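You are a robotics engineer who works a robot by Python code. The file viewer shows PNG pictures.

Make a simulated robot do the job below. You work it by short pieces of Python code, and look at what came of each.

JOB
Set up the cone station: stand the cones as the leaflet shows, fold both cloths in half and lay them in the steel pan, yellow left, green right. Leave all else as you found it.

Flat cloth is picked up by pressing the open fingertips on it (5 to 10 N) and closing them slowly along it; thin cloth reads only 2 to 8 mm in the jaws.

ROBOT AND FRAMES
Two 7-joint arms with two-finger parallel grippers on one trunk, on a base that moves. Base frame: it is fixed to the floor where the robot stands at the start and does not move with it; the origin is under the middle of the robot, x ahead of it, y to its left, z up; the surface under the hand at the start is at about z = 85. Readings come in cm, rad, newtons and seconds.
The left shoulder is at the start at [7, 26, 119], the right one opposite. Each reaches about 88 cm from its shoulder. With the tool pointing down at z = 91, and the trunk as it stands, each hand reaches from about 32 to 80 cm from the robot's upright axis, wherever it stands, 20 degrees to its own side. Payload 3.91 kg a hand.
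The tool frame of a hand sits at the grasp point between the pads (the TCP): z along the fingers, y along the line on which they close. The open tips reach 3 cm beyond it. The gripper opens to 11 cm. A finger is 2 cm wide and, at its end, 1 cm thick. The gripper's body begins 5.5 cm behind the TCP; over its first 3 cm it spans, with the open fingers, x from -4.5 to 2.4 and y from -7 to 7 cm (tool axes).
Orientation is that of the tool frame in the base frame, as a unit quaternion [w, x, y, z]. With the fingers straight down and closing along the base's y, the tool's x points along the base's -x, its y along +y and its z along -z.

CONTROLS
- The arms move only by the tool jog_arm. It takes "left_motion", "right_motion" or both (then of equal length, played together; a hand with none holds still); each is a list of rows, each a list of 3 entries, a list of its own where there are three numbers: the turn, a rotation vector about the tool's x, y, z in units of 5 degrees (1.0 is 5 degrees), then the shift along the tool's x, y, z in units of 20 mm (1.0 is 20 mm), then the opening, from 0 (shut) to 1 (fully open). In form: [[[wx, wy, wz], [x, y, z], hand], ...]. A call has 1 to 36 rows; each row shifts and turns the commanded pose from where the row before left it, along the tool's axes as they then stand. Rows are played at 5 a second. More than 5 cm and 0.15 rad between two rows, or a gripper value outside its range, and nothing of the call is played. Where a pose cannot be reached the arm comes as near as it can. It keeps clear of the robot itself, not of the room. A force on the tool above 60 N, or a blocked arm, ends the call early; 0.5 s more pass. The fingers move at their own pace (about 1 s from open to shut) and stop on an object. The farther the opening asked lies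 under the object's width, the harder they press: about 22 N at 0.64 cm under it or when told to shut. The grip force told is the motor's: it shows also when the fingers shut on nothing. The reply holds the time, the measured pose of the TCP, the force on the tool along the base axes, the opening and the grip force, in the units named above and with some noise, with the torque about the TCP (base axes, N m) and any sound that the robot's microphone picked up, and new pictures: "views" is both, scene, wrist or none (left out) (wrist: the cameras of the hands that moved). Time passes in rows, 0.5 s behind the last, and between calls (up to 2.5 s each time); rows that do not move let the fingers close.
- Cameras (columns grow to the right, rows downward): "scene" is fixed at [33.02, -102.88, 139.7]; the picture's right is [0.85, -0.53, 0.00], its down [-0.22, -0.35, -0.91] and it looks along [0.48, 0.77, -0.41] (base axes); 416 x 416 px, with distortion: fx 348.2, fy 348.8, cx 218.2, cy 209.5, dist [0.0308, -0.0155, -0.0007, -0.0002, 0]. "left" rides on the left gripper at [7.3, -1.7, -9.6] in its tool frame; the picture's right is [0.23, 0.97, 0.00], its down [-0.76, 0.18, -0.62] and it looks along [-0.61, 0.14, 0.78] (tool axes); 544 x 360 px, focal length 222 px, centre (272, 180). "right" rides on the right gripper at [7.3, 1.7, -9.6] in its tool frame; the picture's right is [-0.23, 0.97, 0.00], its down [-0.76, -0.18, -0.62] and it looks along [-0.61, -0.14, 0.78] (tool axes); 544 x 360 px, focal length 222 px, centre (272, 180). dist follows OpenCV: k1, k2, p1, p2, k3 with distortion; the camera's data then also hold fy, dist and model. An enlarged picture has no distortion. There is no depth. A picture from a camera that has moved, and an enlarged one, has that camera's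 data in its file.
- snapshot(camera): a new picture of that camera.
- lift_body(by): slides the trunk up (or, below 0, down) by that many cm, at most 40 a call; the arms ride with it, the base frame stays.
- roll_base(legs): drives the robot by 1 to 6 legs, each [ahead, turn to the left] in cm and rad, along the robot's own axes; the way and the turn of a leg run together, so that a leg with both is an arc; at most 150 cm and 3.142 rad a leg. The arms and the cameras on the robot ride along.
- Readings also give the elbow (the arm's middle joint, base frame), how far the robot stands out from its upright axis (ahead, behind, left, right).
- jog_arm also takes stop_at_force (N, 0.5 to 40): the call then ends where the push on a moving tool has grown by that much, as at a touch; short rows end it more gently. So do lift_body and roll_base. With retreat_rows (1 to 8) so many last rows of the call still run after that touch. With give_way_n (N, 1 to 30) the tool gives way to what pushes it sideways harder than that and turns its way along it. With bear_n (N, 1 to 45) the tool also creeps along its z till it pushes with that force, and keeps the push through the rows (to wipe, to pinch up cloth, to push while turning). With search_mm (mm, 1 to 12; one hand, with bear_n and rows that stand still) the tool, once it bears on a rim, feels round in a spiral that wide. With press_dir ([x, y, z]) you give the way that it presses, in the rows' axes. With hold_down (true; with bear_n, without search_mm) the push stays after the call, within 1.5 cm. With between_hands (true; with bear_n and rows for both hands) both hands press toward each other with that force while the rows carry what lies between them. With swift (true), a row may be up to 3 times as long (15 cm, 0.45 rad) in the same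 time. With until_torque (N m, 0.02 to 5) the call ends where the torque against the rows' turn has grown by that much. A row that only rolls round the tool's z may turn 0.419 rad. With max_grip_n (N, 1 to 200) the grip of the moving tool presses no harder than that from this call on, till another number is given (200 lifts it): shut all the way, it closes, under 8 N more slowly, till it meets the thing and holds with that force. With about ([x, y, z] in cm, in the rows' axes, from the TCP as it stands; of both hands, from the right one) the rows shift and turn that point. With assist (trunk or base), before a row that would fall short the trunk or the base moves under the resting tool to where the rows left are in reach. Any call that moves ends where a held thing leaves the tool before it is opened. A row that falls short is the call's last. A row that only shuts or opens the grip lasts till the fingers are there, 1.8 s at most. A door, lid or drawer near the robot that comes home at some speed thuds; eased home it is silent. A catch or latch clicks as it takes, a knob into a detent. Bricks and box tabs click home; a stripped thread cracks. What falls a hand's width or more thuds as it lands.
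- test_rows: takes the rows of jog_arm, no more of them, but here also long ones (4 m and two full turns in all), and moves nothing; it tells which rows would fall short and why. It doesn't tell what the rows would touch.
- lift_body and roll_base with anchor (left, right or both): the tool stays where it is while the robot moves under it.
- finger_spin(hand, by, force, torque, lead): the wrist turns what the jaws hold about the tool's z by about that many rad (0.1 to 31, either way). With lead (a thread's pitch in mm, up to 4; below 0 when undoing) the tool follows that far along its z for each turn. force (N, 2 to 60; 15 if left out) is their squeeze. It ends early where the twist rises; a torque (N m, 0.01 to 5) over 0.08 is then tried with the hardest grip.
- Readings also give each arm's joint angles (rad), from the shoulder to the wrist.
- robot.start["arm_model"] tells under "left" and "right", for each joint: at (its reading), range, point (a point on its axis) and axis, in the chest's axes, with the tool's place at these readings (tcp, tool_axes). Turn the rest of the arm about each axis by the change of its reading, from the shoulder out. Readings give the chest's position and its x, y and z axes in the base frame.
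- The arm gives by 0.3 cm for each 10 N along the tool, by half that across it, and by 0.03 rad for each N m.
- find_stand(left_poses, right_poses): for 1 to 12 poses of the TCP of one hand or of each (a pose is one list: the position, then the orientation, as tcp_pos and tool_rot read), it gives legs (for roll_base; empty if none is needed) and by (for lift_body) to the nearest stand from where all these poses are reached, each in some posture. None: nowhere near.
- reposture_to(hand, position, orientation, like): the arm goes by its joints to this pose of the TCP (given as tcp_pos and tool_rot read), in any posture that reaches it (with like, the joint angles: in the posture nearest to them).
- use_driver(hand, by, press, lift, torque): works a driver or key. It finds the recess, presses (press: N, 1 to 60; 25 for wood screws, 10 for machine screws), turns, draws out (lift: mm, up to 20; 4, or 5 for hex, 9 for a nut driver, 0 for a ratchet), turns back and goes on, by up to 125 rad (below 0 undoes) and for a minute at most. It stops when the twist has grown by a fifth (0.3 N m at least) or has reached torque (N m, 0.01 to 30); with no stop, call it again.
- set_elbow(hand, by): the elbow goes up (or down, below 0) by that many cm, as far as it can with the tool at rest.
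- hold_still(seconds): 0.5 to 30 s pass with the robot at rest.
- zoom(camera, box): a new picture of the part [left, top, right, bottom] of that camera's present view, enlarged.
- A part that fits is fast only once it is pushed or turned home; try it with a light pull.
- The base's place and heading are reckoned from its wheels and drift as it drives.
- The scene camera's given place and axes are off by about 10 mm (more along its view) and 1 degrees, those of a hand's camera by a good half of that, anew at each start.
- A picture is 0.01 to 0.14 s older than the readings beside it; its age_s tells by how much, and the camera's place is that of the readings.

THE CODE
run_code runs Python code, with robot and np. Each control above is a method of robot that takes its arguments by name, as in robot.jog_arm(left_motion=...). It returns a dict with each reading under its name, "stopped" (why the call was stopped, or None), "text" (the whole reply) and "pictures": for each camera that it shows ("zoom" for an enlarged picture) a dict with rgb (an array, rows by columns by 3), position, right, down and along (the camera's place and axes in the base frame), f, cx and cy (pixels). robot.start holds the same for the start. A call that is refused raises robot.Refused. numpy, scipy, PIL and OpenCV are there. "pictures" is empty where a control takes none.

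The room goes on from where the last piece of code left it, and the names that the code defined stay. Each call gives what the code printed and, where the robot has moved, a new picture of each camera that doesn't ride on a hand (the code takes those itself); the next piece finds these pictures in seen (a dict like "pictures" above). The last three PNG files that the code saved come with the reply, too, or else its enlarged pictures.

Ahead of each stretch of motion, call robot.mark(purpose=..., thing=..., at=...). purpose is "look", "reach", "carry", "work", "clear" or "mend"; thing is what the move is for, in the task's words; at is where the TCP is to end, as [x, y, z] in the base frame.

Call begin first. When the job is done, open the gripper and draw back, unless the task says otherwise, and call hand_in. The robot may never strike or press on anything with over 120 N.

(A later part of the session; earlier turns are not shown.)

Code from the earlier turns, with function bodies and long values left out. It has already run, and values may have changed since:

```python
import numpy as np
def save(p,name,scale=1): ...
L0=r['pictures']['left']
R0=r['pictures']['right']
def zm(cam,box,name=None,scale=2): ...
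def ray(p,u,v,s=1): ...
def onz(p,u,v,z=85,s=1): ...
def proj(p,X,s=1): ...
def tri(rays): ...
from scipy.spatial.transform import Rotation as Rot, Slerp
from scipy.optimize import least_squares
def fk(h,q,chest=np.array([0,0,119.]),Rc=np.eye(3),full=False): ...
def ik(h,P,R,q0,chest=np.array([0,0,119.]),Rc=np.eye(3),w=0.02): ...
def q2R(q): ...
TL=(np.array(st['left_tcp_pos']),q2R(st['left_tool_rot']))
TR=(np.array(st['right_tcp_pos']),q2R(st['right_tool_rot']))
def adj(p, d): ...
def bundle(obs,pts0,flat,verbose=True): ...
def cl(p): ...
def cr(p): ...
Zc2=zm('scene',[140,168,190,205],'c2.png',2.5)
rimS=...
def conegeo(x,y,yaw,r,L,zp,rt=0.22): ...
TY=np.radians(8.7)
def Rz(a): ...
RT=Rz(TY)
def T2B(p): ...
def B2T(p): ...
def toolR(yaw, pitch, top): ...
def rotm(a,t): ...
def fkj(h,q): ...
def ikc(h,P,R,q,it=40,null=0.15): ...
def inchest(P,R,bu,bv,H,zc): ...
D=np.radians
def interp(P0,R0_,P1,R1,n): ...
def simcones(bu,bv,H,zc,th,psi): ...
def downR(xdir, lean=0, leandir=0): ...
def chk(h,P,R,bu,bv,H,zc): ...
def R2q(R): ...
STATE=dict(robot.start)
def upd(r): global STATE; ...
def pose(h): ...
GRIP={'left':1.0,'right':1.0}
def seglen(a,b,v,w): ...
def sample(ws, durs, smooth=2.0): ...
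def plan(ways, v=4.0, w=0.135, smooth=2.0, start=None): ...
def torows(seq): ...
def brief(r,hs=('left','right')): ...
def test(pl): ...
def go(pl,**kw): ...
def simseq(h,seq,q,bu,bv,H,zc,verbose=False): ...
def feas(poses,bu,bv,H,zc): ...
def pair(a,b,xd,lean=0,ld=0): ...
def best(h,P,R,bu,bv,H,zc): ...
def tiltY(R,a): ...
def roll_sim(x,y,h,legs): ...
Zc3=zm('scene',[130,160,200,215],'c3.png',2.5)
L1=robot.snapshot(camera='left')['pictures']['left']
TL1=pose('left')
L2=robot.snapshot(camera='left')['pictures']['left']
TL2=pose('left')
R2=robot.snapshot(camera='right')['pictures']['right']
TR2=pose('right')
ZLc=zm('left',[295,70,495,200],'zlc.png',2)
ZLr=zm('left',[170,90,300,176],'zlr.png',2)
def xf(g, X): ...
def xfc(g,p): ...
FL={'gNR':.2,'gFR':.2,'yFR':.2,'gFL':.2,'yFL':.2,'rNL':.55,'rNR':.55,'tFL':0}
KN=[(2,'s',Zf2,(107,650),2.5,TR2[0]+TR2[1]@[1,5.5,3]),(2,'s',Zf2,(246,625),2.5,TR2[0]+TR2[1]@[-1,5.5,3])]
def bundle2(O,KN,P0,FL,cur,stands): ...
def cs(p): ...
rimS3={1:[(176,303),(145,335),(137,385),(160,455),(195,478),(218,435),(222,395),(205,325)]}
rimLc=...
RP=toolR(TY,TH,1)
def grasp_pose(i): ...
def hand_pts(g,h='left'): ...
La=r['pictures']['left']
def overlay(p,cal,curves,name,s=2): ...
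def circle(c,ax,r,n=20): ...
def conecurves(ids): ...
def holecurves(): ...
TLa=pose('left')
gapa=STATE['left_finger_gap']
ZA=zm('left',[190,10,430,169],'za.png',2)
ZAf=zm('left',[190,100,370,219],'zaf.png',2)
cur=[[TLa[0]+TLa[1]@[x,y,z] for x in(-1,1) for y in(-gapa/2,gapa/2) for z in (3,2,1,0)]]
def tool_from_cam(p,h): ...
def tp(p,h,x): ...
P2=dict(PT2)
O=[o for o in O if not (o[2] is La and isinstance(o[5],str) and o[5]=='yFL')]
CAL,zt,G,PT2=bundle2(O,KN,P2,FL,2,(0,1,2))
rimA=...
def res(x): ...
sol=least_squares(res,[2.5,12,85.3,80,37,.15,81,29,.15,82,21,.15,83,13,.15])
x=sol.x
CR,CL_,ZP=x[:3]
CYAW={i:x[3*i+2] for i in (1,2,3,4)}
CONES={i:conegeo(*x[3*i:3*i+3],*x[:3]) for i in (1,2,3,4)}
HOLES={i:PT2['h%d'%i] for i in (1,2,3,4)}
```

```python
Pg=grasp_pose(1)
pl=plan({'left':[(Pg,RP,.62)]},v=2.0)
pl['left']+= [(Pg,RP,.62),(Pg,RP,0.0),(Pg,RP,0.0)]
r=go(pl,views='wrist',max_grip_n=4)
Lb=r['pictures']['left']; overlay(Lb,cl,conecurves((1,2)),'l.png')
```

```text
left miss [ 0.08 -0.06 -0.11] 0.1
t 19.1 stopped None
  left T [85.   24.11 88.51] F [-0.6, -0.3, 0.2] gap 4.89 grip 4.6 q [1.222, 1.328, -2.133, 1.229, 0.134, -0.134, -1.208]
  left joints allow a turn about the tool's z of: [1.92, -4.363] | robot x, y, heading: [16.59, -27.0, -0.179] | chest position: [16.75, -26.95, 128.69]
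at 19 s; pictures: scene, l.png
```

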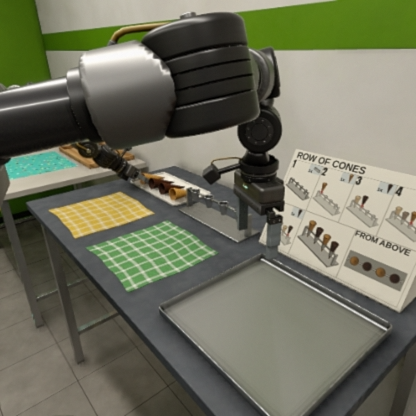

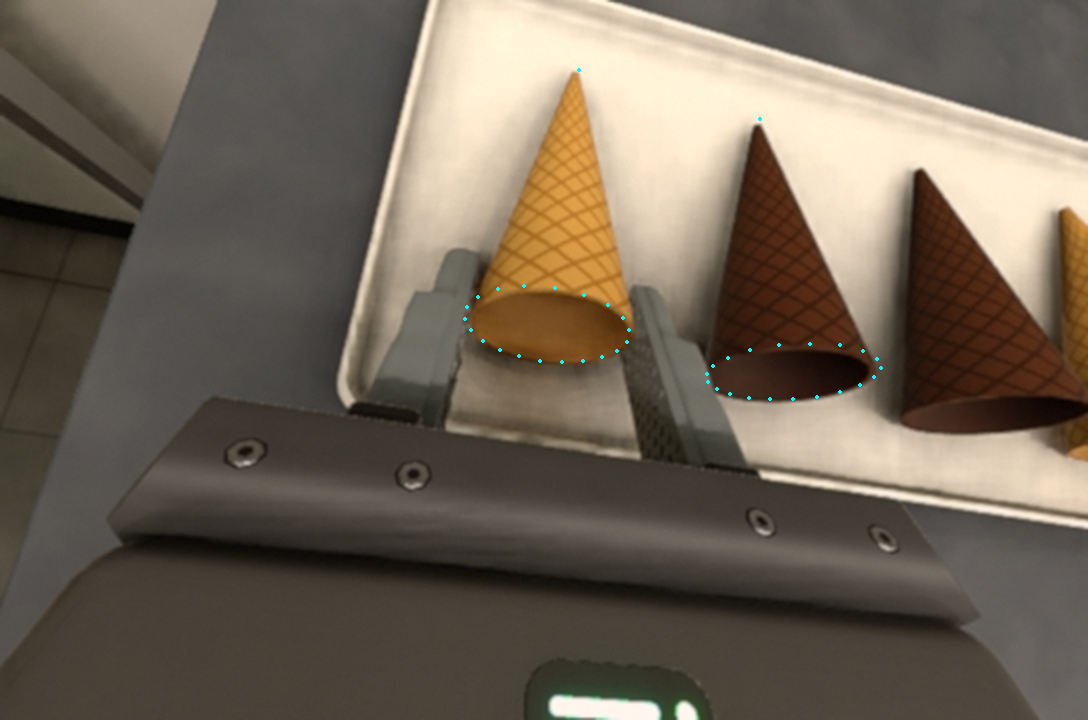

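```python
def held(i):
    P,R=pose('left'); return R.T@(CONES[i][0]-P),R.T@CONES[i][1]
def placeR(a_t,psi):
    R=toolR(D(psi)+TY,D(61),0); a=R@a_t; ax=np.cross(a,[0,0,-1]); s_=np.linalg.norm(ax)
    return Rot.from_rotvec(ax/s_*np.arcsin(s_)).as_matrix()@R if s_>1e-6 else R
def slerp(Ra,Rb,t): return Ra@Rot.from_rotvec(Rot.from_matrix(Ra.T@Rb).as_rotvec()*t).as_matrix()
def obst_clear(X,lying,standing):
    # least distance of points X to cones and rack
    d=99
    for i in lying:
        c,ax,_=CONES[i]
        for s_ in np.linspace(0,CL_,7): d=min(d,np.linalg.norm(X-(c+ax*s_),axis=1).min()-(CR-0.192*s_))
    for i in standing:
        for s_ in (0,2,4):
            c=HOLES[i]+[0,0,5.4-s_]; rr=np.maximum(np.linalg.norm((X-c)[:,:2],axis=1)-(CR-.19*s_),0); d=min(d,np.hypot(rr,X[:,2]-c[2]).min())
    T=X@RT; du=np.maximum(abs(T[:,0]-86.4)-1.8,0); dv=np.maximum(abs(T[:,1]+25)-16,0); dz=np.maximum(T[:,2]-93.1,0)
    return min(d,np.sqrt(du**2+dv**2+dz**2).min())
def clear_report(seq,m_t,a_t,lying,standing):
    o=[]
    for P,R,g in seq:
        X=hand_pts(max(g,.45))@R.T+P; dh=obst_clear(X,lying,standing)
        dc=obst_clear(np.array([P+R@(m_t+a_t*s_) for s_ in np.linspace(0,CL_,9)]),lying,standing) if m_t is not None else 0
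        o.append((round(float(dh),1),round(float(dc),1)))
    print(o)
def carry_plan(hi,m_t,a_t,psi=-80,above=2.0,start=None):
    P0,R0c=start[:2] if start else pose('left'); Rq=placeR(a_t,psi); tip_t=m_t+a_t*CL_
    Pq=HOLES[hi]+[0,0,above]-Rq@tip_t
    w=[(P0+T2B([-1,0,5]),R0c,0,2.5),(np.r_[(P0*.75+Pq*.25+T2B([-4,0,0]))[:2],104],slerp(R0c,Rq,.35),0)]
    if hi==1: w+=[(Pq+T2B([-1,4,1.5]),slerp(R0c,Rq,.92),0)]
    else: w+=[(Pq+T2B([-7,8,2.5]),slerp(R0c,Rq,.85),0),(Pq+T2B([-3,0,1.0]),Rq,0)]
    w+=[(Pq,Rq,0,2.5)]
    return plan({'left':w},start={'left':start} if start else None),Pq,Rq
m_t,a_t=held(1); print(m_t,a_t)
pl,Pq,Rq=carry_plan(1,m_t,a_t); clear_report(pl['left'],m_t,a_t,(2,3,4),())
r=test(pl)
```

```text
[-0.16 -0.08  1.17] [0.49 0.01 0.87]
[(1.7, 5.5), (1.8, 5.6), (2.0, 5.9), (2.5, 6.3), (3.3, 6.6), (4.6, 6.7), (6.3, 7.1), (8.2, 7.4), (9.6, 7.5), (10.8, 7.3), (11.7, 7.1), (12.2, 7.2), (12.4, 6.7), (12.9, 6.1), (13.6, 6.6), (13.3, 6.0), (12.6, 6.1), (12.3, 5.3), (12.3, 3.3), (12.0, 2.7), (11.6, 2.1), (11.4, 1.9)]
21 rows: every row is in reach
at 19 s; pictures: scene
```

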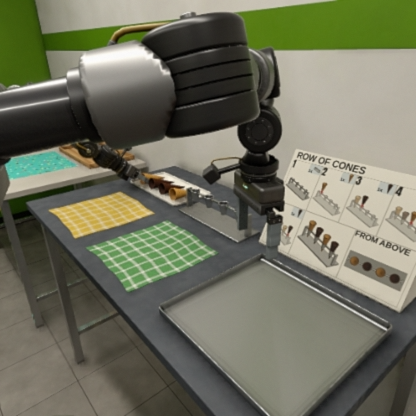

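```python
robot.mark(purpose='carry',thing='light cone',at=(Pq-[0,0,8]).tolist())
r=go(pl,views='wrist')
def heldcurves(p,m_t,a_t):
    P,R=tool_from_cam(p,'left'); return [circle(P+R@m_t,R@a_t,CR)+[P+R@(m_t+a_t*CL_)]]
Lc=r['pictures']['left']; overlay(Lc,cl,heldcurves(Lc,m_t,a_t)+holecurves(),'l.png')
Zs=robot.zoom(camera='scene',box=[160,135,250,225])['pictures']['zoom']; overlay(Zs,cs,heldcurves(Lc,m_t,a_t)+holecurves(),'s.png',2.5)
```

```text
left miss [-0.04  0.08 -0.1 ] 0.26
t 24.1 stopped None
  left T [ 86.48 -12.8  107.45] F [0.4, 0.2, -0.4] gap 4.89 grip 4.5 q [1.642, 0.841, -1.635, 1.148, -1.194, 0.393, 0.897]
  left joints allow a turn about the tool's z of: [4.363, -2.269] | robot x, y, heading: [16.59, -27.0, -0.179] | chest position: [16.6, -26.94, 129.17]
at 24 s; pictures: scene, l.png, s.png
```

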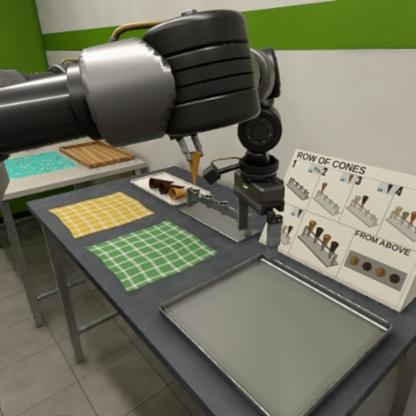

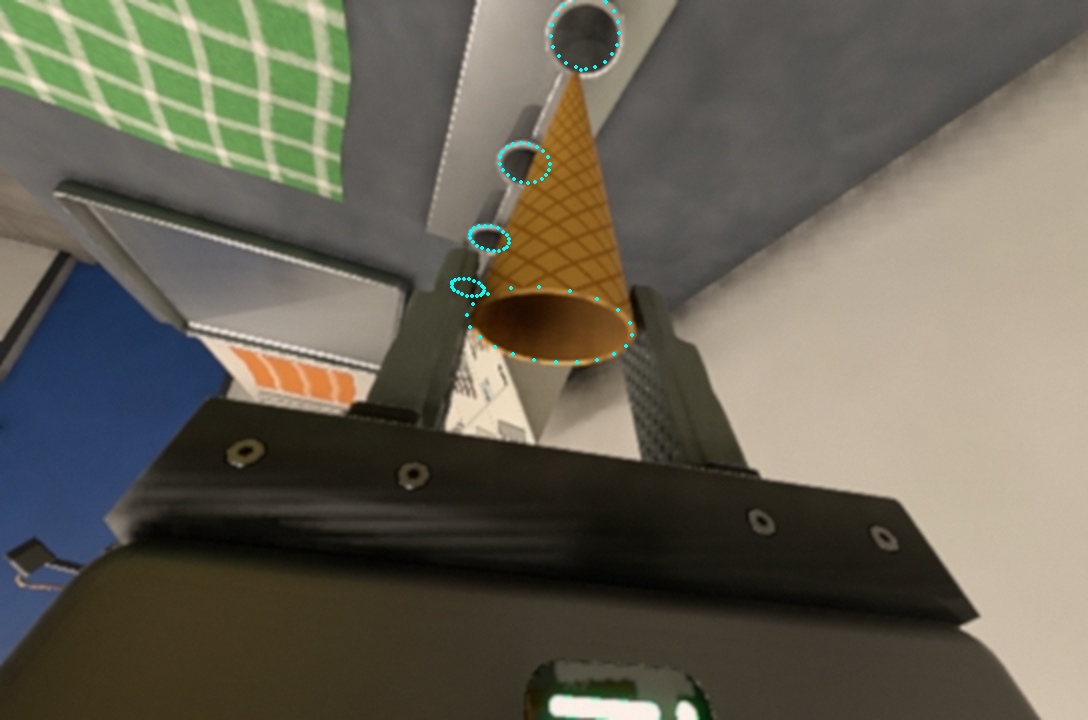

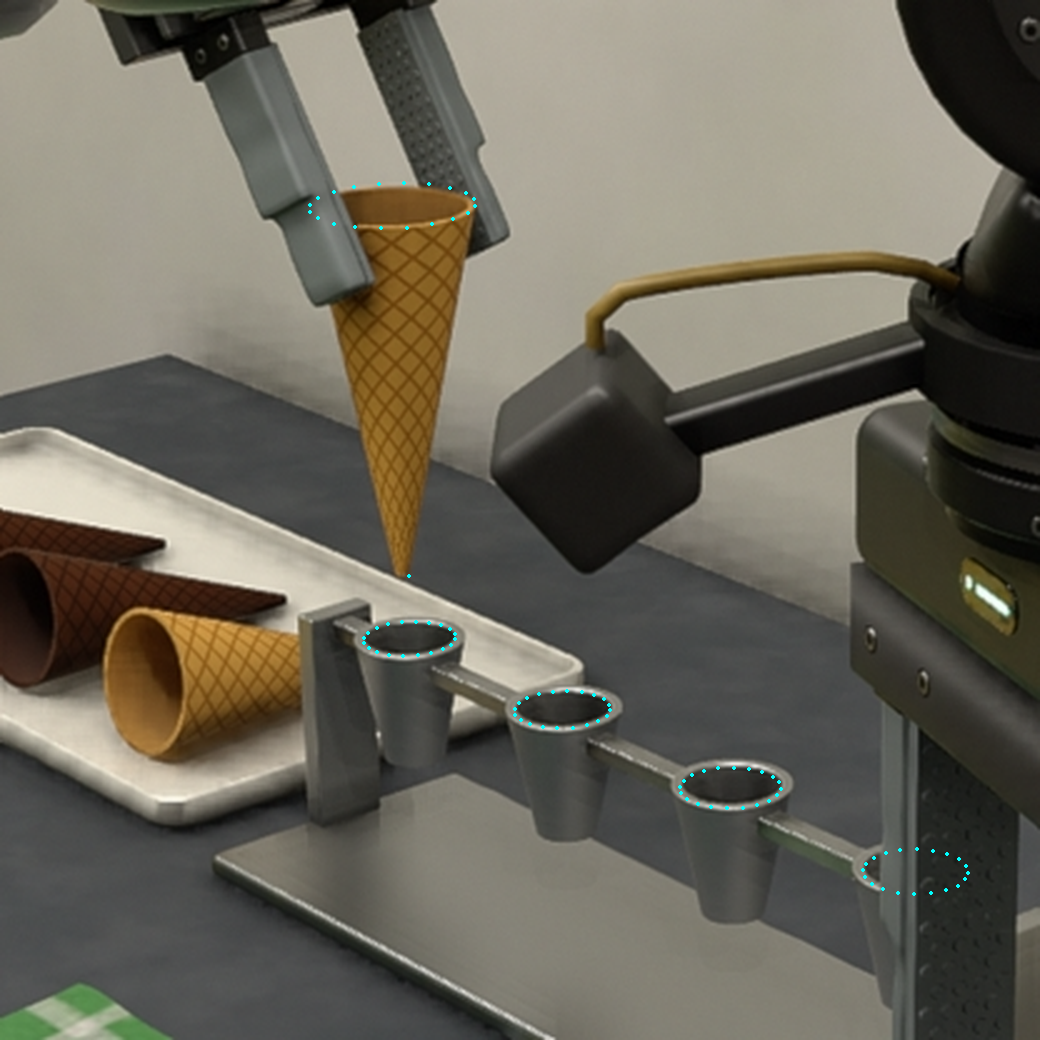

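```python
def lower_release(hi,m_t,a_t,Rq,shift=np.zeros(3),depth=5.95):
    Pd=HOLES[hi]+shift+[0,0,-depth]-Rq@(m_t+a_t*CL_)
    pl=plan({'left':[(Pd+[0,0,1.5],Rq,0,2.2),(Pd,Rq,0,1.0)]})
    pl['left']+=[(Pd,Rq,0.0),(Pd,Rq,.62)]
    return pl,Pd
pl,Pd=lower_release(1,m_t,a_t,Rq,T2B([0.1,0,0]))
r=go(pl,views='wrist')
save(r['pictures']['left'],'l.png',2)
Zs=robot.zoom(camera='scene',box=[160,135,250,225])['pictures']['zoom']; overlay(Zs,cs,[circle(HOLES[1]+[0,0,5.37],np.array([0,0,1.]),CR)],'s.png',2.5)
```

```text
left miss [0.01 0.06 0.12] 0.25
t 26.2 stopped None
  left T [ 86.63 -12.82  99.72] F [0.1, -0.6, -0.4] gap 6.81 grip 0.0 q [1.482, 0.826, -1.628, 1.101, -1.058, 0.361, 0.852]
  left joints allow a turn about the tool's z of: [4.363, -2.443] | robot x, y, heading: [16.59, -27.0, -0.179] | chest position: [16.6, -26.95, 129.17]
at 26 s; pictures: scene, l.png, s.png
```

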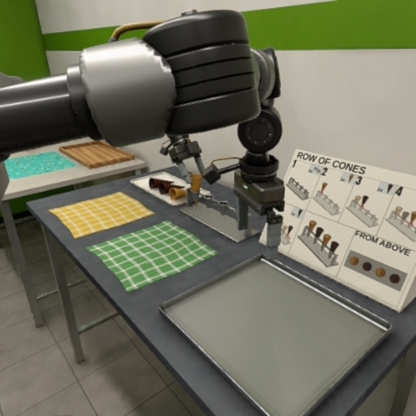

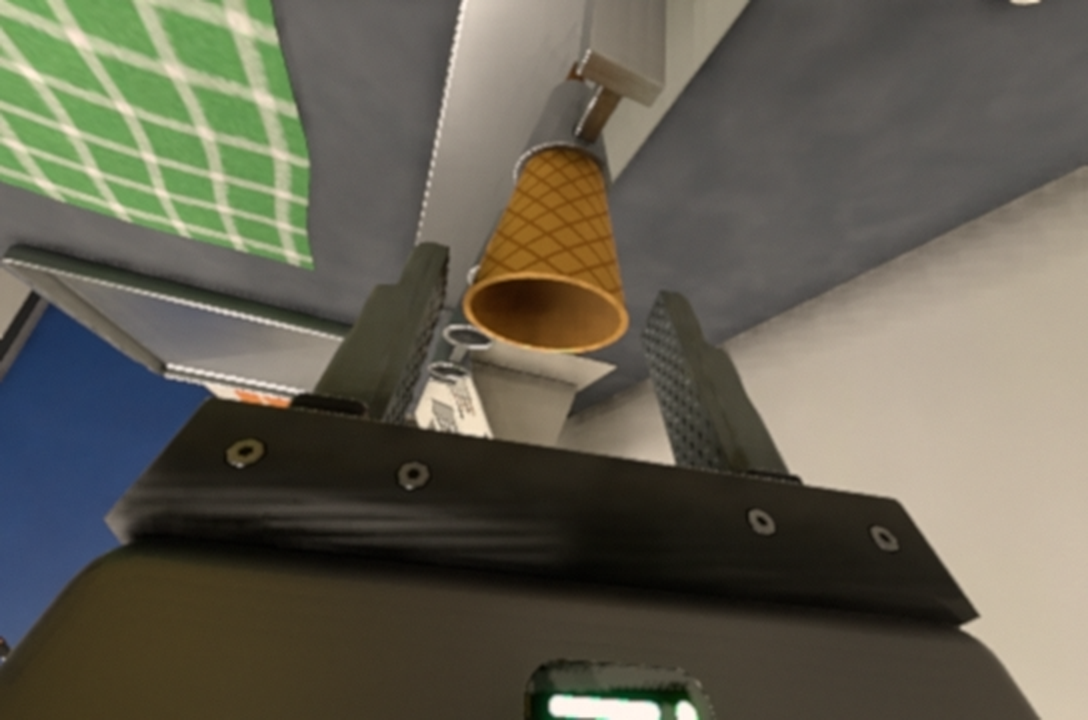

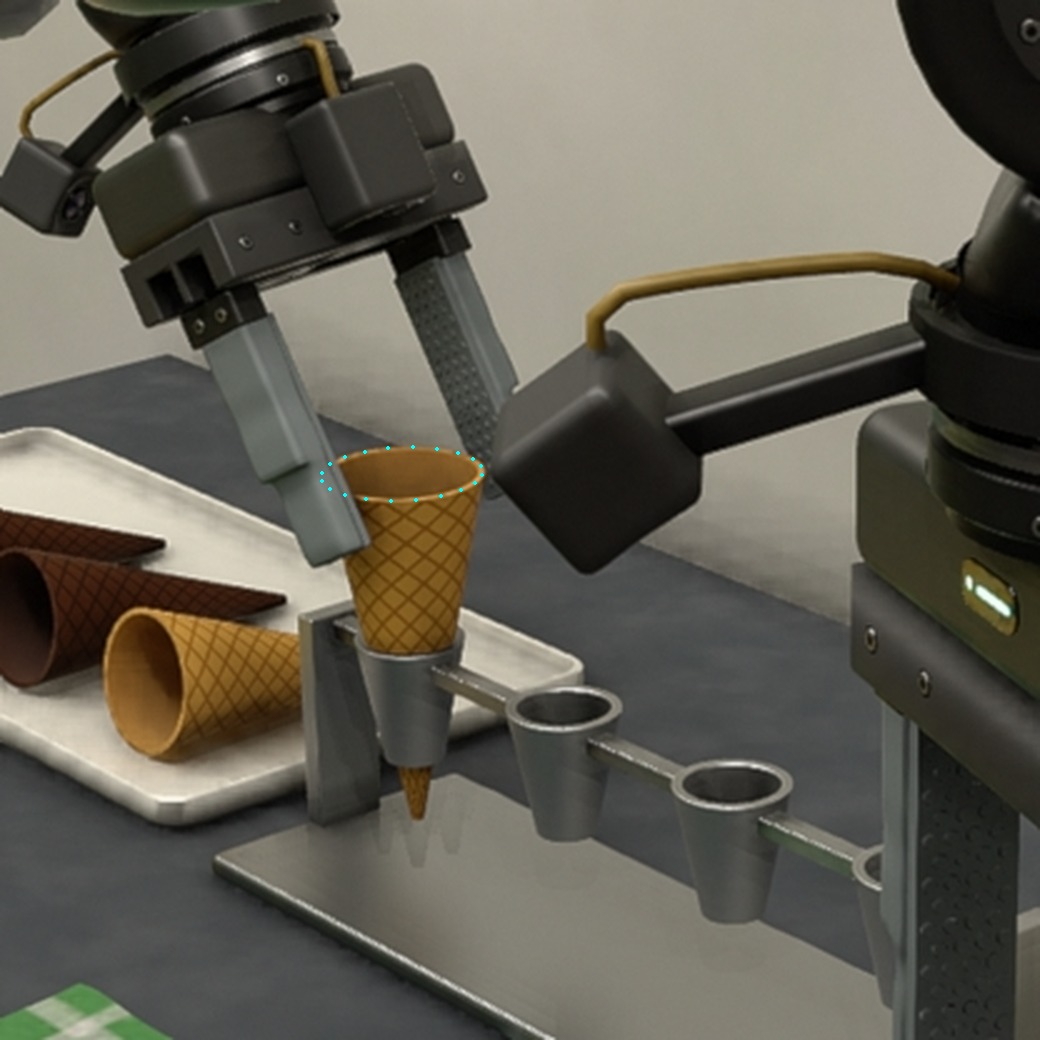

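```python
def reach_plan(ci,hi_prev,start=None):
    P0,R0c=start[:2] if start else pose('left'); Pg=grasp_pose(ci); pre=Pg-RP[:,2]*5
    Pm=P0*.45+pre*.55; Pm[2]=102; Pm+=T2B([-4,0,0])
    w=[(Pm,slerp(R0c,RP,.55),.62),(pre,RP,.62),(Pg,RP,.62,2.0)]
    if hi_prev>1: w=[(P0+T2B([-6,4,1]),slerp(R0c,RP,.12),.62)]+w
    pl=plan({'left':w},start={'left':start} if start else None); return pl,Pg
def rise():
    P0,R0c=pose('left'); Pu=P0+[0,0,4.0]-R0c[:,2]*1.0
    return plan({'left':[(Pu,R0c,.62)]},v=3,smooth=1.0),Pu
pl,Pu=rise()
pl2,Pg=reach_plan(2,1,start=(Pu,pose('left')[1],.62)); clear_report(pl2['left'],None,None,(2,3,4),(1,))
robot.mark(purpose='clear',thing='light cone',at=Pu.tolist()); r=go(pl)
pl,Pg=reach_plan(2,1); t=test(pl)
if 'every row' in t['text']:
    robot.mark(purpose='reach',thing='dark cone',at=Pg.tolist()); r=go(pl,views='wrist')
    overlay(r['pictures']['left'],cl,conecurves((2,3)),'l.png')
```

```text
[(3.2, 0.0), (3.2, 0.0), (3.3, 0.0), (3.8, 0.0), (4.0, 0.0), (4.7, 0.0), (5.6, 0.0), (6.8, 0.0), (8.2, 0.0), (9.7, 0.0), (9.9, 0.0), (8.8, 0.0), (7.7, 0.0), (6.8, 0.0), (5.0, 0.0), (3.5, 0.0), (2.4, 0.0), (2.0, 0.0), (1.5, 0.0), (1.1, 0.0), (1.2, 0.0), (1.0, 0.0)]
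  left miss [-0.05  0.06 -0.02] 0.11
t 27.2 stopped None
  left T [ 86.51 -12.27 104.57] F [0.0, 0.5, -0.2] gap 6.81 grip 0.1 q [1.569, 0.852, -1.607, 1.14, -1.154, 0.368, 0.867]
  left joints allow a turn about the tool's z of: [4.363, -2.269] | robot x, y, heading: [16.59, -27.0, -0.179] | chest position: [16.59, -26.95, 129.17]
21 rows: every row is in reach
  left miss [-0.13 -0.19  0.  ] 0.25
t 31.7 stopped None
  left T [84.71 16.03 88.62] F [-0.1, -0.3, 0.4] gap 6.81 grip 0.1 q [1.285, 1.295, -2.145, 1.44, 0.084, -0.368, -1.208]
  left joints allow a turn about the tool's z of: [1.92, -4.363] | robot x, y, heading: [16.58, -27.0, -0.179] | chest position: [16.64, -27.08, 128.92]
at 32 s; pictures: scene, l.png
```

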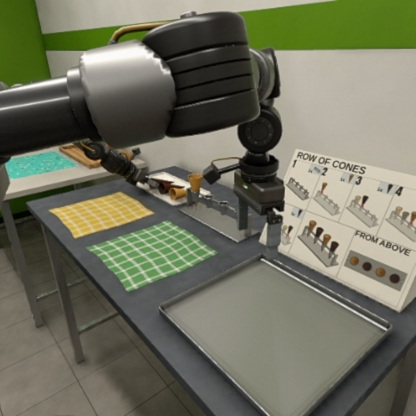

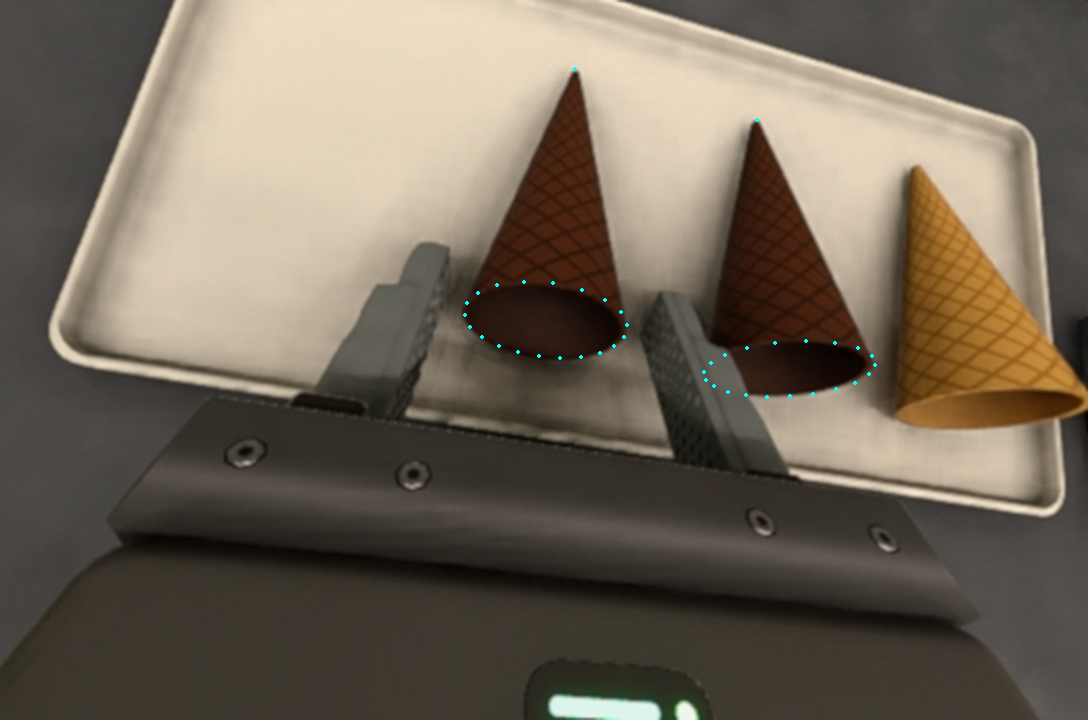

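```python
def close_on():
    r=upd(robot.jog_arm(left_motion=[[[0,0,0],[0,0,0],0.0]],max_grip_n=4)); GRIP['left']=0.0; brief(r,('left',)); return r
def held(i):
    p=robot.snapshot(camera='left')['pictures']['left']; P,R=tool_from_cam(p,'left')
    m=R.T@(CONES[i][0]-P); m[1]=0; return m,R.T@CONES[i][1]
def look_place(r,m_t,a_t):
    p=r['pictures']['left']; overlay(p,cl,heldcurves(p,m_t,a_t)+holecurves(),'l.png')
    Zs=robot.zoom(camera='scene',box=[170,145,260,235])['pictures']['zoom']; overlay(Zs,cs,heldcurves(p,m_t,a_t)+holecurves(),'s.png',2.5)
r=close_on()
m_t,a_t=held(2); print(m_t,a_t)
pl,Pq,Rq=carry_plan(2,m_t,a_t); clear_report(pl['left'],m_t,a_t,(3,4),(1,))
t=test(pl)
```

```text
t 33.7 stopped None
  left T [84.76 16.03 88.62] F [1.1, 0.8, 1.0] gap 4.92 grip 3.9 q [1.285, 1.293, -2.143, 1.438, 0.082, -0.365, -1.208]
  left joints allow a turn about the tool's z of: [1.92, -4.363] | robot x, y, heading: [16.59, -27.0, -0.179] | chest position: [16.62, -27.08, 128.92]
[-0.22  0.    1.42] [ 0.49 -0.    0.87]
[(1.7, 5.4), (1.9, 5.4), (2.0, 5.8), (2.6, 6.2), (3.5, 6.4), (5.0, 6.6), (6.8, 7.0), (8.6, 7.4), (10.0, 7.3), (11.4, 7.0), (12.5, 6.7), (11.0, 7.0), (9.7, 6.3), (8.9, 6.3), (8.8, 6.2), (8.9, 4.7), (8.9, 3.3), (8.6, 2.3), (8.1, 3.4), (8.0, 2.6), (8.0, 2.1), (7.9, 1.9)]
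21 rows: every row is in reach
at 34 s; pictures: scene
```

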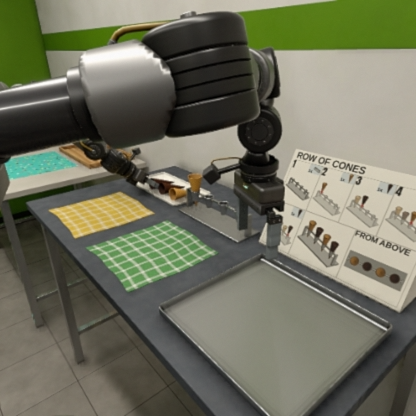

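```python
def carry_plan(hi,m_t,a_t,psi=-80,above=2.0):
    P0,R0c=pose('left'); Rq=placeR(a_t,psi); tip_t=m_t+a_t*CL_
    Pq=HOLES[hi]+[0,0,above]-Rq@tip_t
    w=[(P0+T2B([-1,0,5]),R0c,0,2.5),(np.r_[(P0*.8+Pq*.2+T2B([-7,0,0]))[:2],104],slerp(R0c,Rq,.35),0),
       (Pq+T2B([-9.5,7,2.5]),slerp(R0c,Rq,.85),0),(Pq+T2B([-4.5,0,1.2]),Rq,0),(Pq,Rq,0,2.5)]
    return plan({'left':w}),Pq,Rq
pl,Pq,Rq=carry_plan(2,m_t,a_t); clear_report(pl['left'],m_t,a_t,(3,4),(1,))
t=test(pl)
if 'every row' in t['text']:
    robot.mark(purpose='carry',thing='dark cone',at=(Pq-[0,0,8]).tolist()); r=go(pl,views='wrist'); look_place(r,m_t,a_t)
```

```text
[(1.7, 5.4), (1.9, 5.4), (2.0, 5.7), (2.6, 6.3), (3.7, 6.6), (5.1, 6.8), (7.1, 7.0), (9.1, 7.2), (11.2, 7.0), (12.6, 6.5), (13.5, 6.0), (13.0, 6.3), (11.3, 6.6), (10.2, 6.6), (9.6, 7.3), (9.5, 6.0), (9.5, 5.5), (9.2, 4.7), (8.7, 4.7), (8.3, 4.0), (8.1, 2.5), (7.9, 2.0), (7.9, 1.9)]
22 rows: every row is in reach
  left miss [ 0.09 -0.19 -0.14] 0.08
t 38.5 stopped None
  left T [ 86.35 -20.54 107.6 ] F [0.8, 0.0, -0.1] gap 4.92 grip 4.4 q [1.655, 0.724, -1.663, 1.187, -1.121, 0.347, 1.056]
  left joints allow a turn about the tool's z of: [4.538, -2.094] | robot x, y, heading: [16.59, -27.0, -0.179] | chest position: [16.66, -27.2, 129.02]
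at 39 s; pictures: scene, l.png, s.png
```

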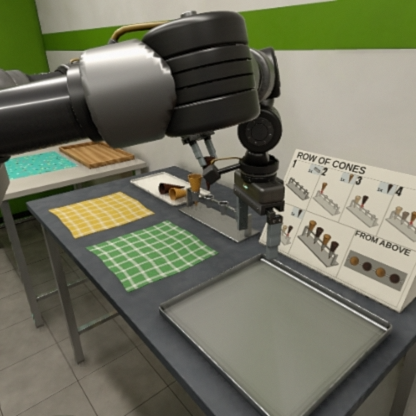

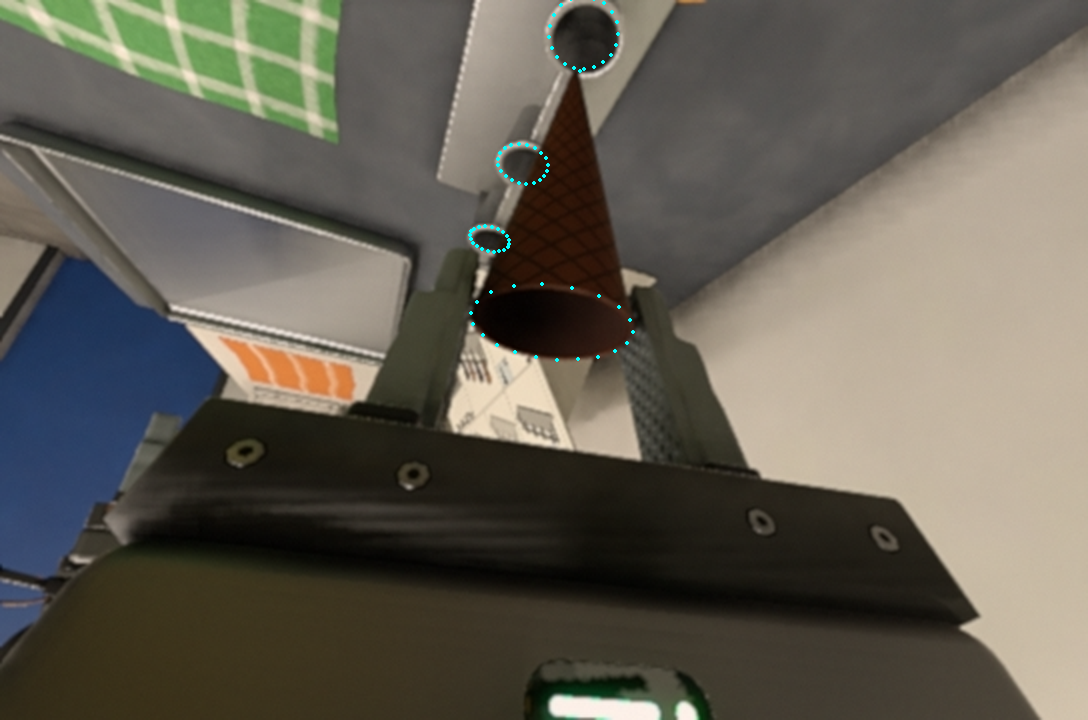

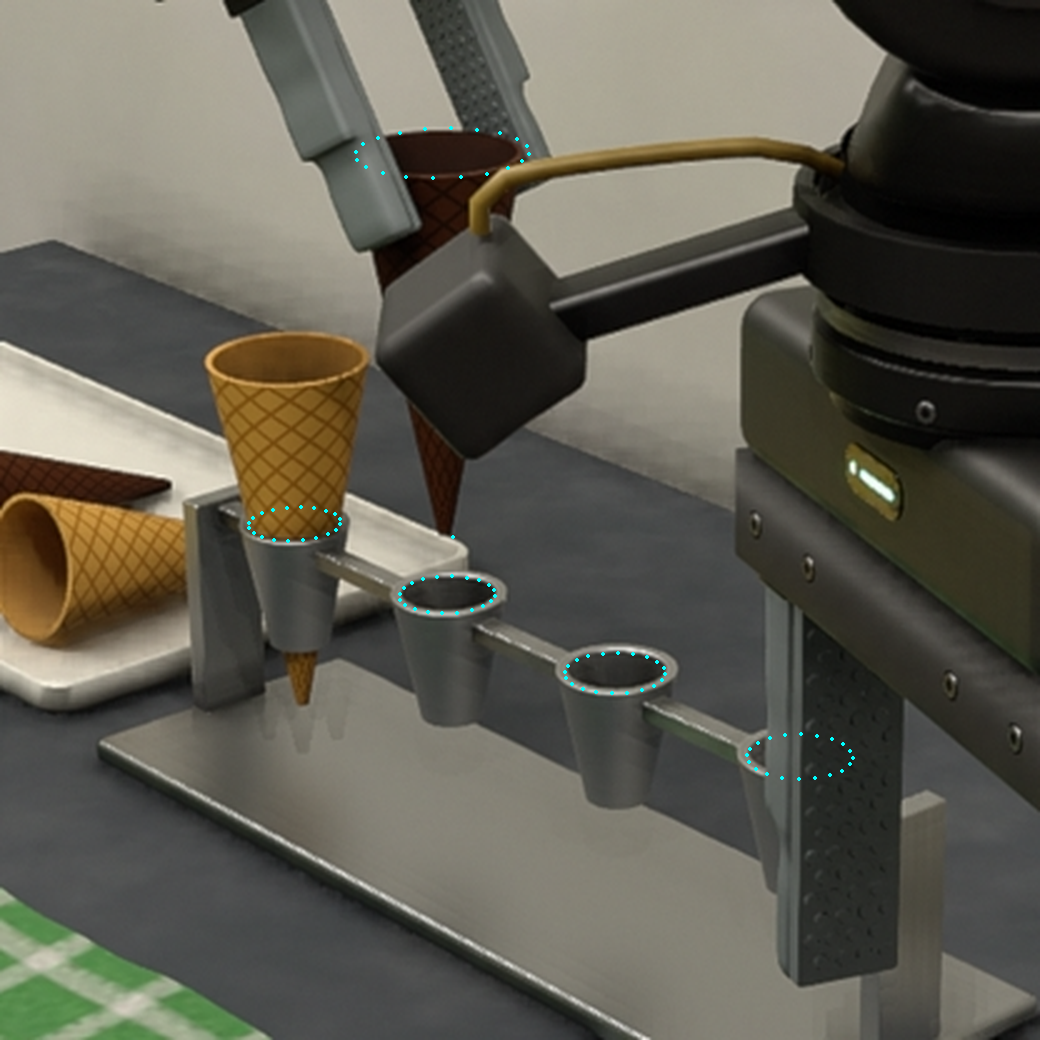

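```python
def seat(hi,m_t,a_t,Rq,thing,standing,shift=T2B([0.1,0,0]),depth=6.1):
    Pd=HOLES[hi]+shift+[0,0,-depth]-Rq@(m_t+a_t*CL_)
    print('hand clear at seat',obst_clear(hand_pts(.62)@Rq.T+Pd,(),standing))
    robot.mark(purpose='carry',thing=thing,at=Pd.tolist())
    r=go(plan({'left':[(Pd+[0,0,1.5],Rq,0,2.2),(Pd,Rq,0,1.0)]}))
    Pu=Pd+[0,0,4.0]-Rq[:,2]*1.0
    robot.mark(purpose='clear',thing=thing,at=Pu.tolist())
    P0,R0c=pose('left')
    pl=plan({'left':[(Pu,Rq,.62)]},v=3,smooth=1.0,start={'left':(P0,R0c,.62)})
    pl['left']=[(P0,R0c,0.0)]+pl['left']
    return go(pl,views='wrist')
r=seat(2,m_t,a_t,Rq,'dark cone',(1,))
save(r['pictures']['left'],'l.png',2)
pl,Pg=reach_plan(4,2); clear_report(pl['left'],None,None,(3,4),(1,2)); t=test(pl)
```

```text
hand clear at seat 3.730068209284198
  left miss [-0.11 -0.03  0.02] 0.21
t 40.2 stopped None
  left T [ 86.28 -20.34  99.66] F [0.4, -0.5, 3.5] gap 4.92 grip 3.6 q [1.503, 0.717, -1.663, 1.145, -1.0, 0.3, 1.0]
  left joints allow a turn about the tool's z of: [4.538, -2.269] | robot x, y, heading: [16.59, -27.0, -0.179] | chest position: [16.62, -27.24, 129.03]
  left miss [ 0.01  0.   -0.02] 0.35
t 41.8 stopped None
  left T [ 86.31 -19.85 104.49] F [0.2, 1.0, 0.3] gap 6.79 grip 0.0 q [1.588, 0.733, -1.644, 1.169, -1.098, 0.321, 1.019]
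  left joints allow a turn about the tool's z of: [4.538, -2.094] | robot x, y, heading: [16.59, -27.0, -0.179] | chest position: [16.65, -27.21, 129.02]
[(3.2, 0.0), (3.3, 0.0), (3.8, 0.0), (4.2, 0.0), (4.2, 0.0), (3.9, 0.0), (3.6, 0.0), (3.3, 0.0), (3.0, 0.0), (2.8, 0.0), (2.2, 0.0), (1.9, 0.0), (2.4, 0.0), (3.5, 0.0), (2.5, 0.0), (2.7, 0.0), (2.8, 0.0), (2.2, 0.0), (1.6, 0.0), (1.1, 0.0), (1.2, 0.0), (1.0, 0.0)]
21 rows: every row is in reach
at 42 s; pictures: scene, l.png
```

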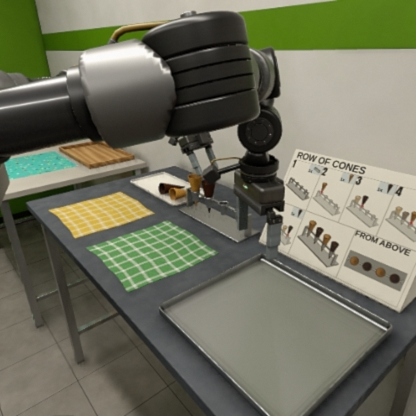

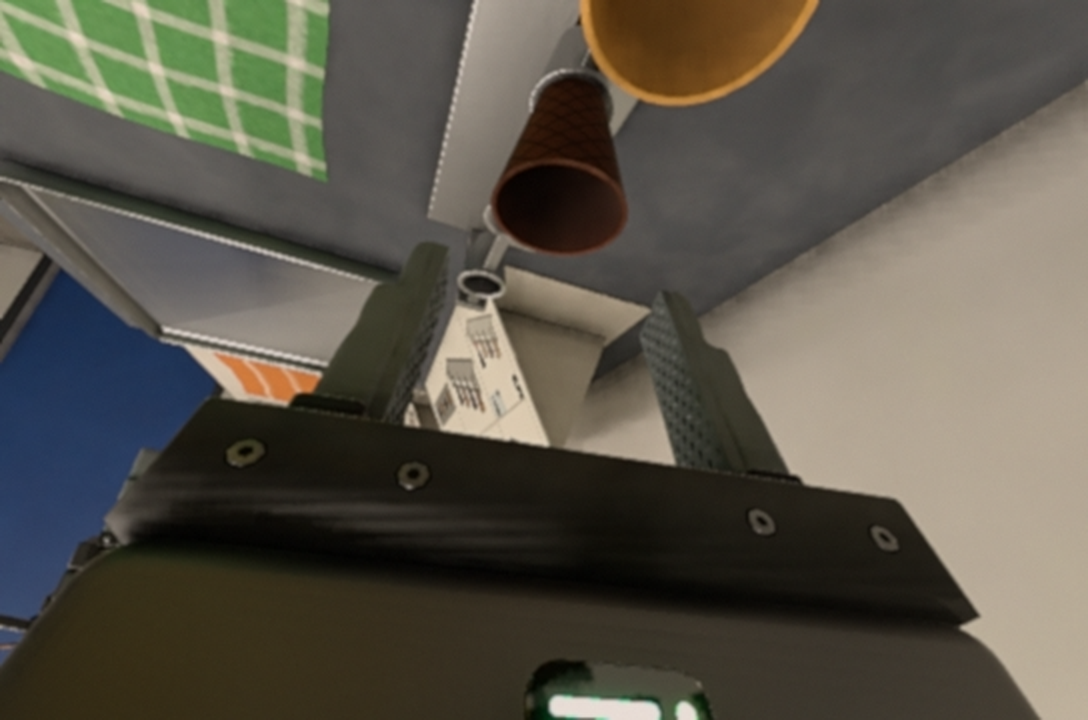

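```python
def reach_plan(ci,hi_prev):
    P0,R0c=pose('left'); Pg=grasp_pose(ci); pre=Pg-RP[:,2]*5
    Pm=P0*.35+pre*.65; Pm[2]=101.5; Pm+=T2B([-6,1,0])
    w=[(P0+T2B([-6,4,1]),slerp(R0c,RP,.15),.62),(Pm,slerp(R0c,RP,.6),.62),(pre,RP,.62),(Pg,RP,.62,2.0)]
    return plan({'left':w}),Pg
pl,Pg=reach_plan(4,2); clear_report(pl['left'],None,None,(3,4),(1,2)); t=test(pl)
if 'every row' in t['text']:
    robot.mark(purpose='reach',thing='light cone',at=Pg.tolist()); r=go(pl,views='wrist')
    overlay(r['pictures']['left'],cl,conecurves((3,4)),'l.png')
```

```text
[(3.2, 0.0), (3.3, 0.0), (3.7, 0.0), (4.3, 0.0), (4.3, 0.0), (4.1, 0.0), (3.8, 0.0), (3.7, 0.0), (3.7, 0.0), (4.0, 0.0), (4.5, 0.0), (4.9, 0.0), (5.0, 0.0), (5.1, 0.0), (4.1, 0.0), (3.7, 0.0), (3.4, 0.0), (2.4, 0.0), (1.6, 0.0), (1.1, 0.0), (1.2, 0.0), (1.0, 0.0)]
21 rows: every row is in reach
  left miss [-0.11  0.13 -0.14] 0.48
t 46.5 stopped None
  left T [84.58  0.29 88.48] F [-0.8, -0.2, -0.9] gap 6.79 grip 0.0 q [1.375, 1.075, -2.169, 1.653, -0.086, -0.745, -1.031]
  left joints allow a turn about the tool's z of: [2.094, -6.283] | robot x, y, heading: [16.58, -27.0, -0.179] | chest position: [16.71, -27.17, 128.51]
at 47 s; pictures: scene, l.png
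```

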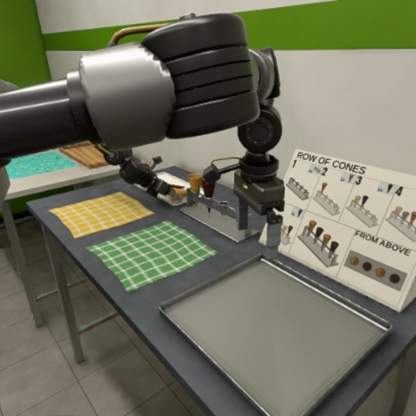

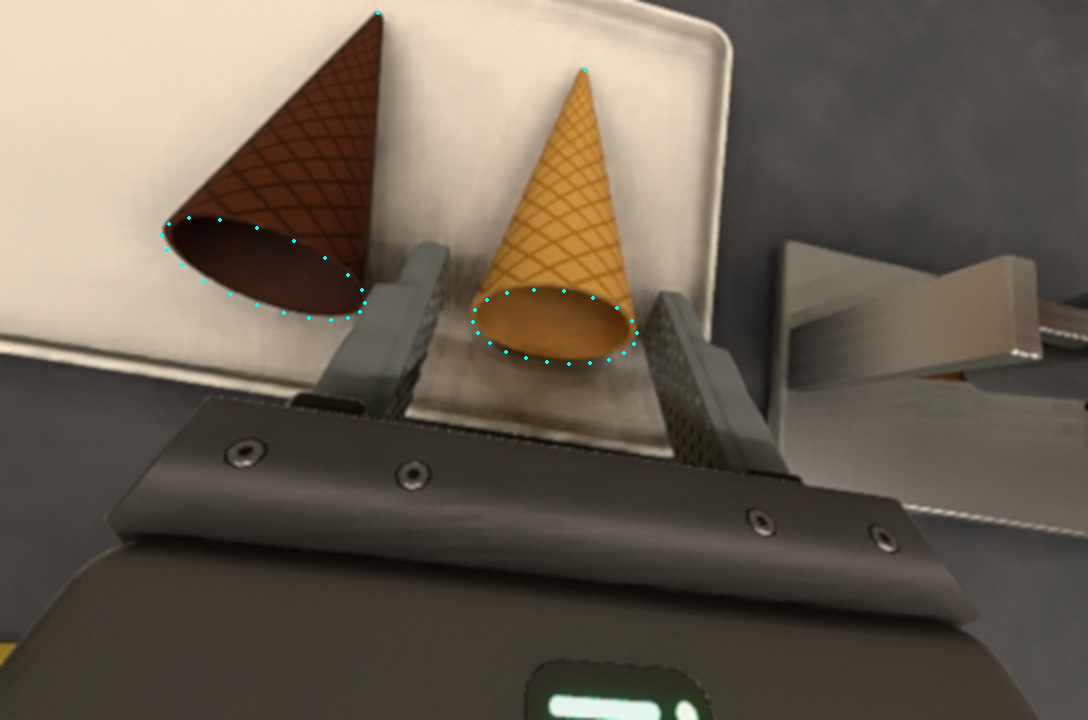

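```python
r=close_on()
m_t,a_t=held(4); print(m_t,a_t)
def carry_plan(hi,m_t,a_t,psi=-80,above=2.0):
    P0,R0c=pose('left'); Rq=placeR(a_t,psi); tip_t=m_t+a_t*CL_
    Pq=HOLES[hi]+[0,0,above]-Rq@tip_t
    w=[(P0+T2B([-1,0,5]),R0c,0,2.5),(np.r_[(P0*.88+Pq*.12+T2B([-10,0,0]))[:2],104],slerp(R0c,Rq,.38),0),
       (Pq+T2B([-10,7,2.5]),slerp(R0c,Rq,.85),0),(Pq+T2B([-4.5,0,1.2]),Rq,0),(Pq,Rq,0,2.5)]
    return plan({'left':w}),Pq,Rq
pl,Pq,Rq=carry_plan(3,m_t,a_t); clear_report(pl['left'],m_t,a_t,(3,),(1,2))
t=test(pl)
```

```text
t 48.9 stopped None
  left T [84.72  0.25 88.59] F [0.2, 0.3, 0.1] gap 4.87 grip 4.2 q [1.374, 1.077, -2.166, 1.653, -0.079, -0.744, -1.037]
  left joints allow a turn about the tool's z of: [2.094, -6.283] | robot x, y, heading: [16.59, -27.0, -0.179] | chest position: [16.7, -27.16, 128.51]
[-0.26  0.    1.22] [0.49 0.01 0.87]
[(1.8, 5.5), (1.9, 5.5), (2.0, 5.8), (2.9, 6.6), (4.6, 7.5), (5.1, 7.9), (6.0, 7.8), (7.5, 7.8), (8.4, 8.0), (9.0, 9.0), (8.8, 7.9), (8.2, 6.0), (8.0, 4.7), (8.1, 4.7), (8.7, 4.4), (9.5, 5.0), (9.5, 6.0), (9.2, 5.1), (8.5, 4.9), (8.2, 4.1), (8.0, 2.6), (7.8, 2.0), (7.8, 1.9)]
22 rows: every row is in reach
at 49 s; pictures: scene
```

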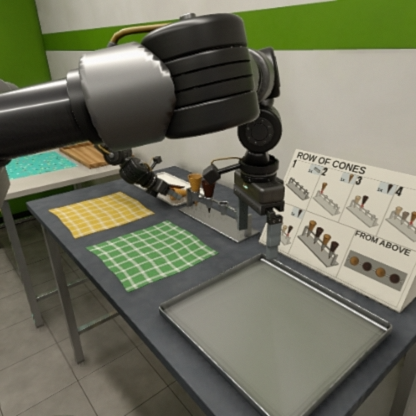

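```python
robot.mark(purpose='carry',thing='light cone',at=(Pq-[0,0,8]).tolist()); r=go(pl,views='wrist'); look_place(r,m_t,a_t)
```

```text
left miss [-0.11 -0.07 -0.06] 0.19
t 53.7 stopped None
  left T [ 86.06 -28.1  107.49] F [-0.9, -0.7, 0.7] gap 4.87 grip 4.9 q [1.662, 0.574, -1.688, 1.136, -1.08, 0.332, 1.162]
  left joints allow a turn about the tool's z of: [4.712, -2.094] | robot x, y, heading: [16.59, -27.0, -0.179] | chest position: [16.69, -27.11, 128.64]
at 54 s; pictures: scene, l.png, s.png
```

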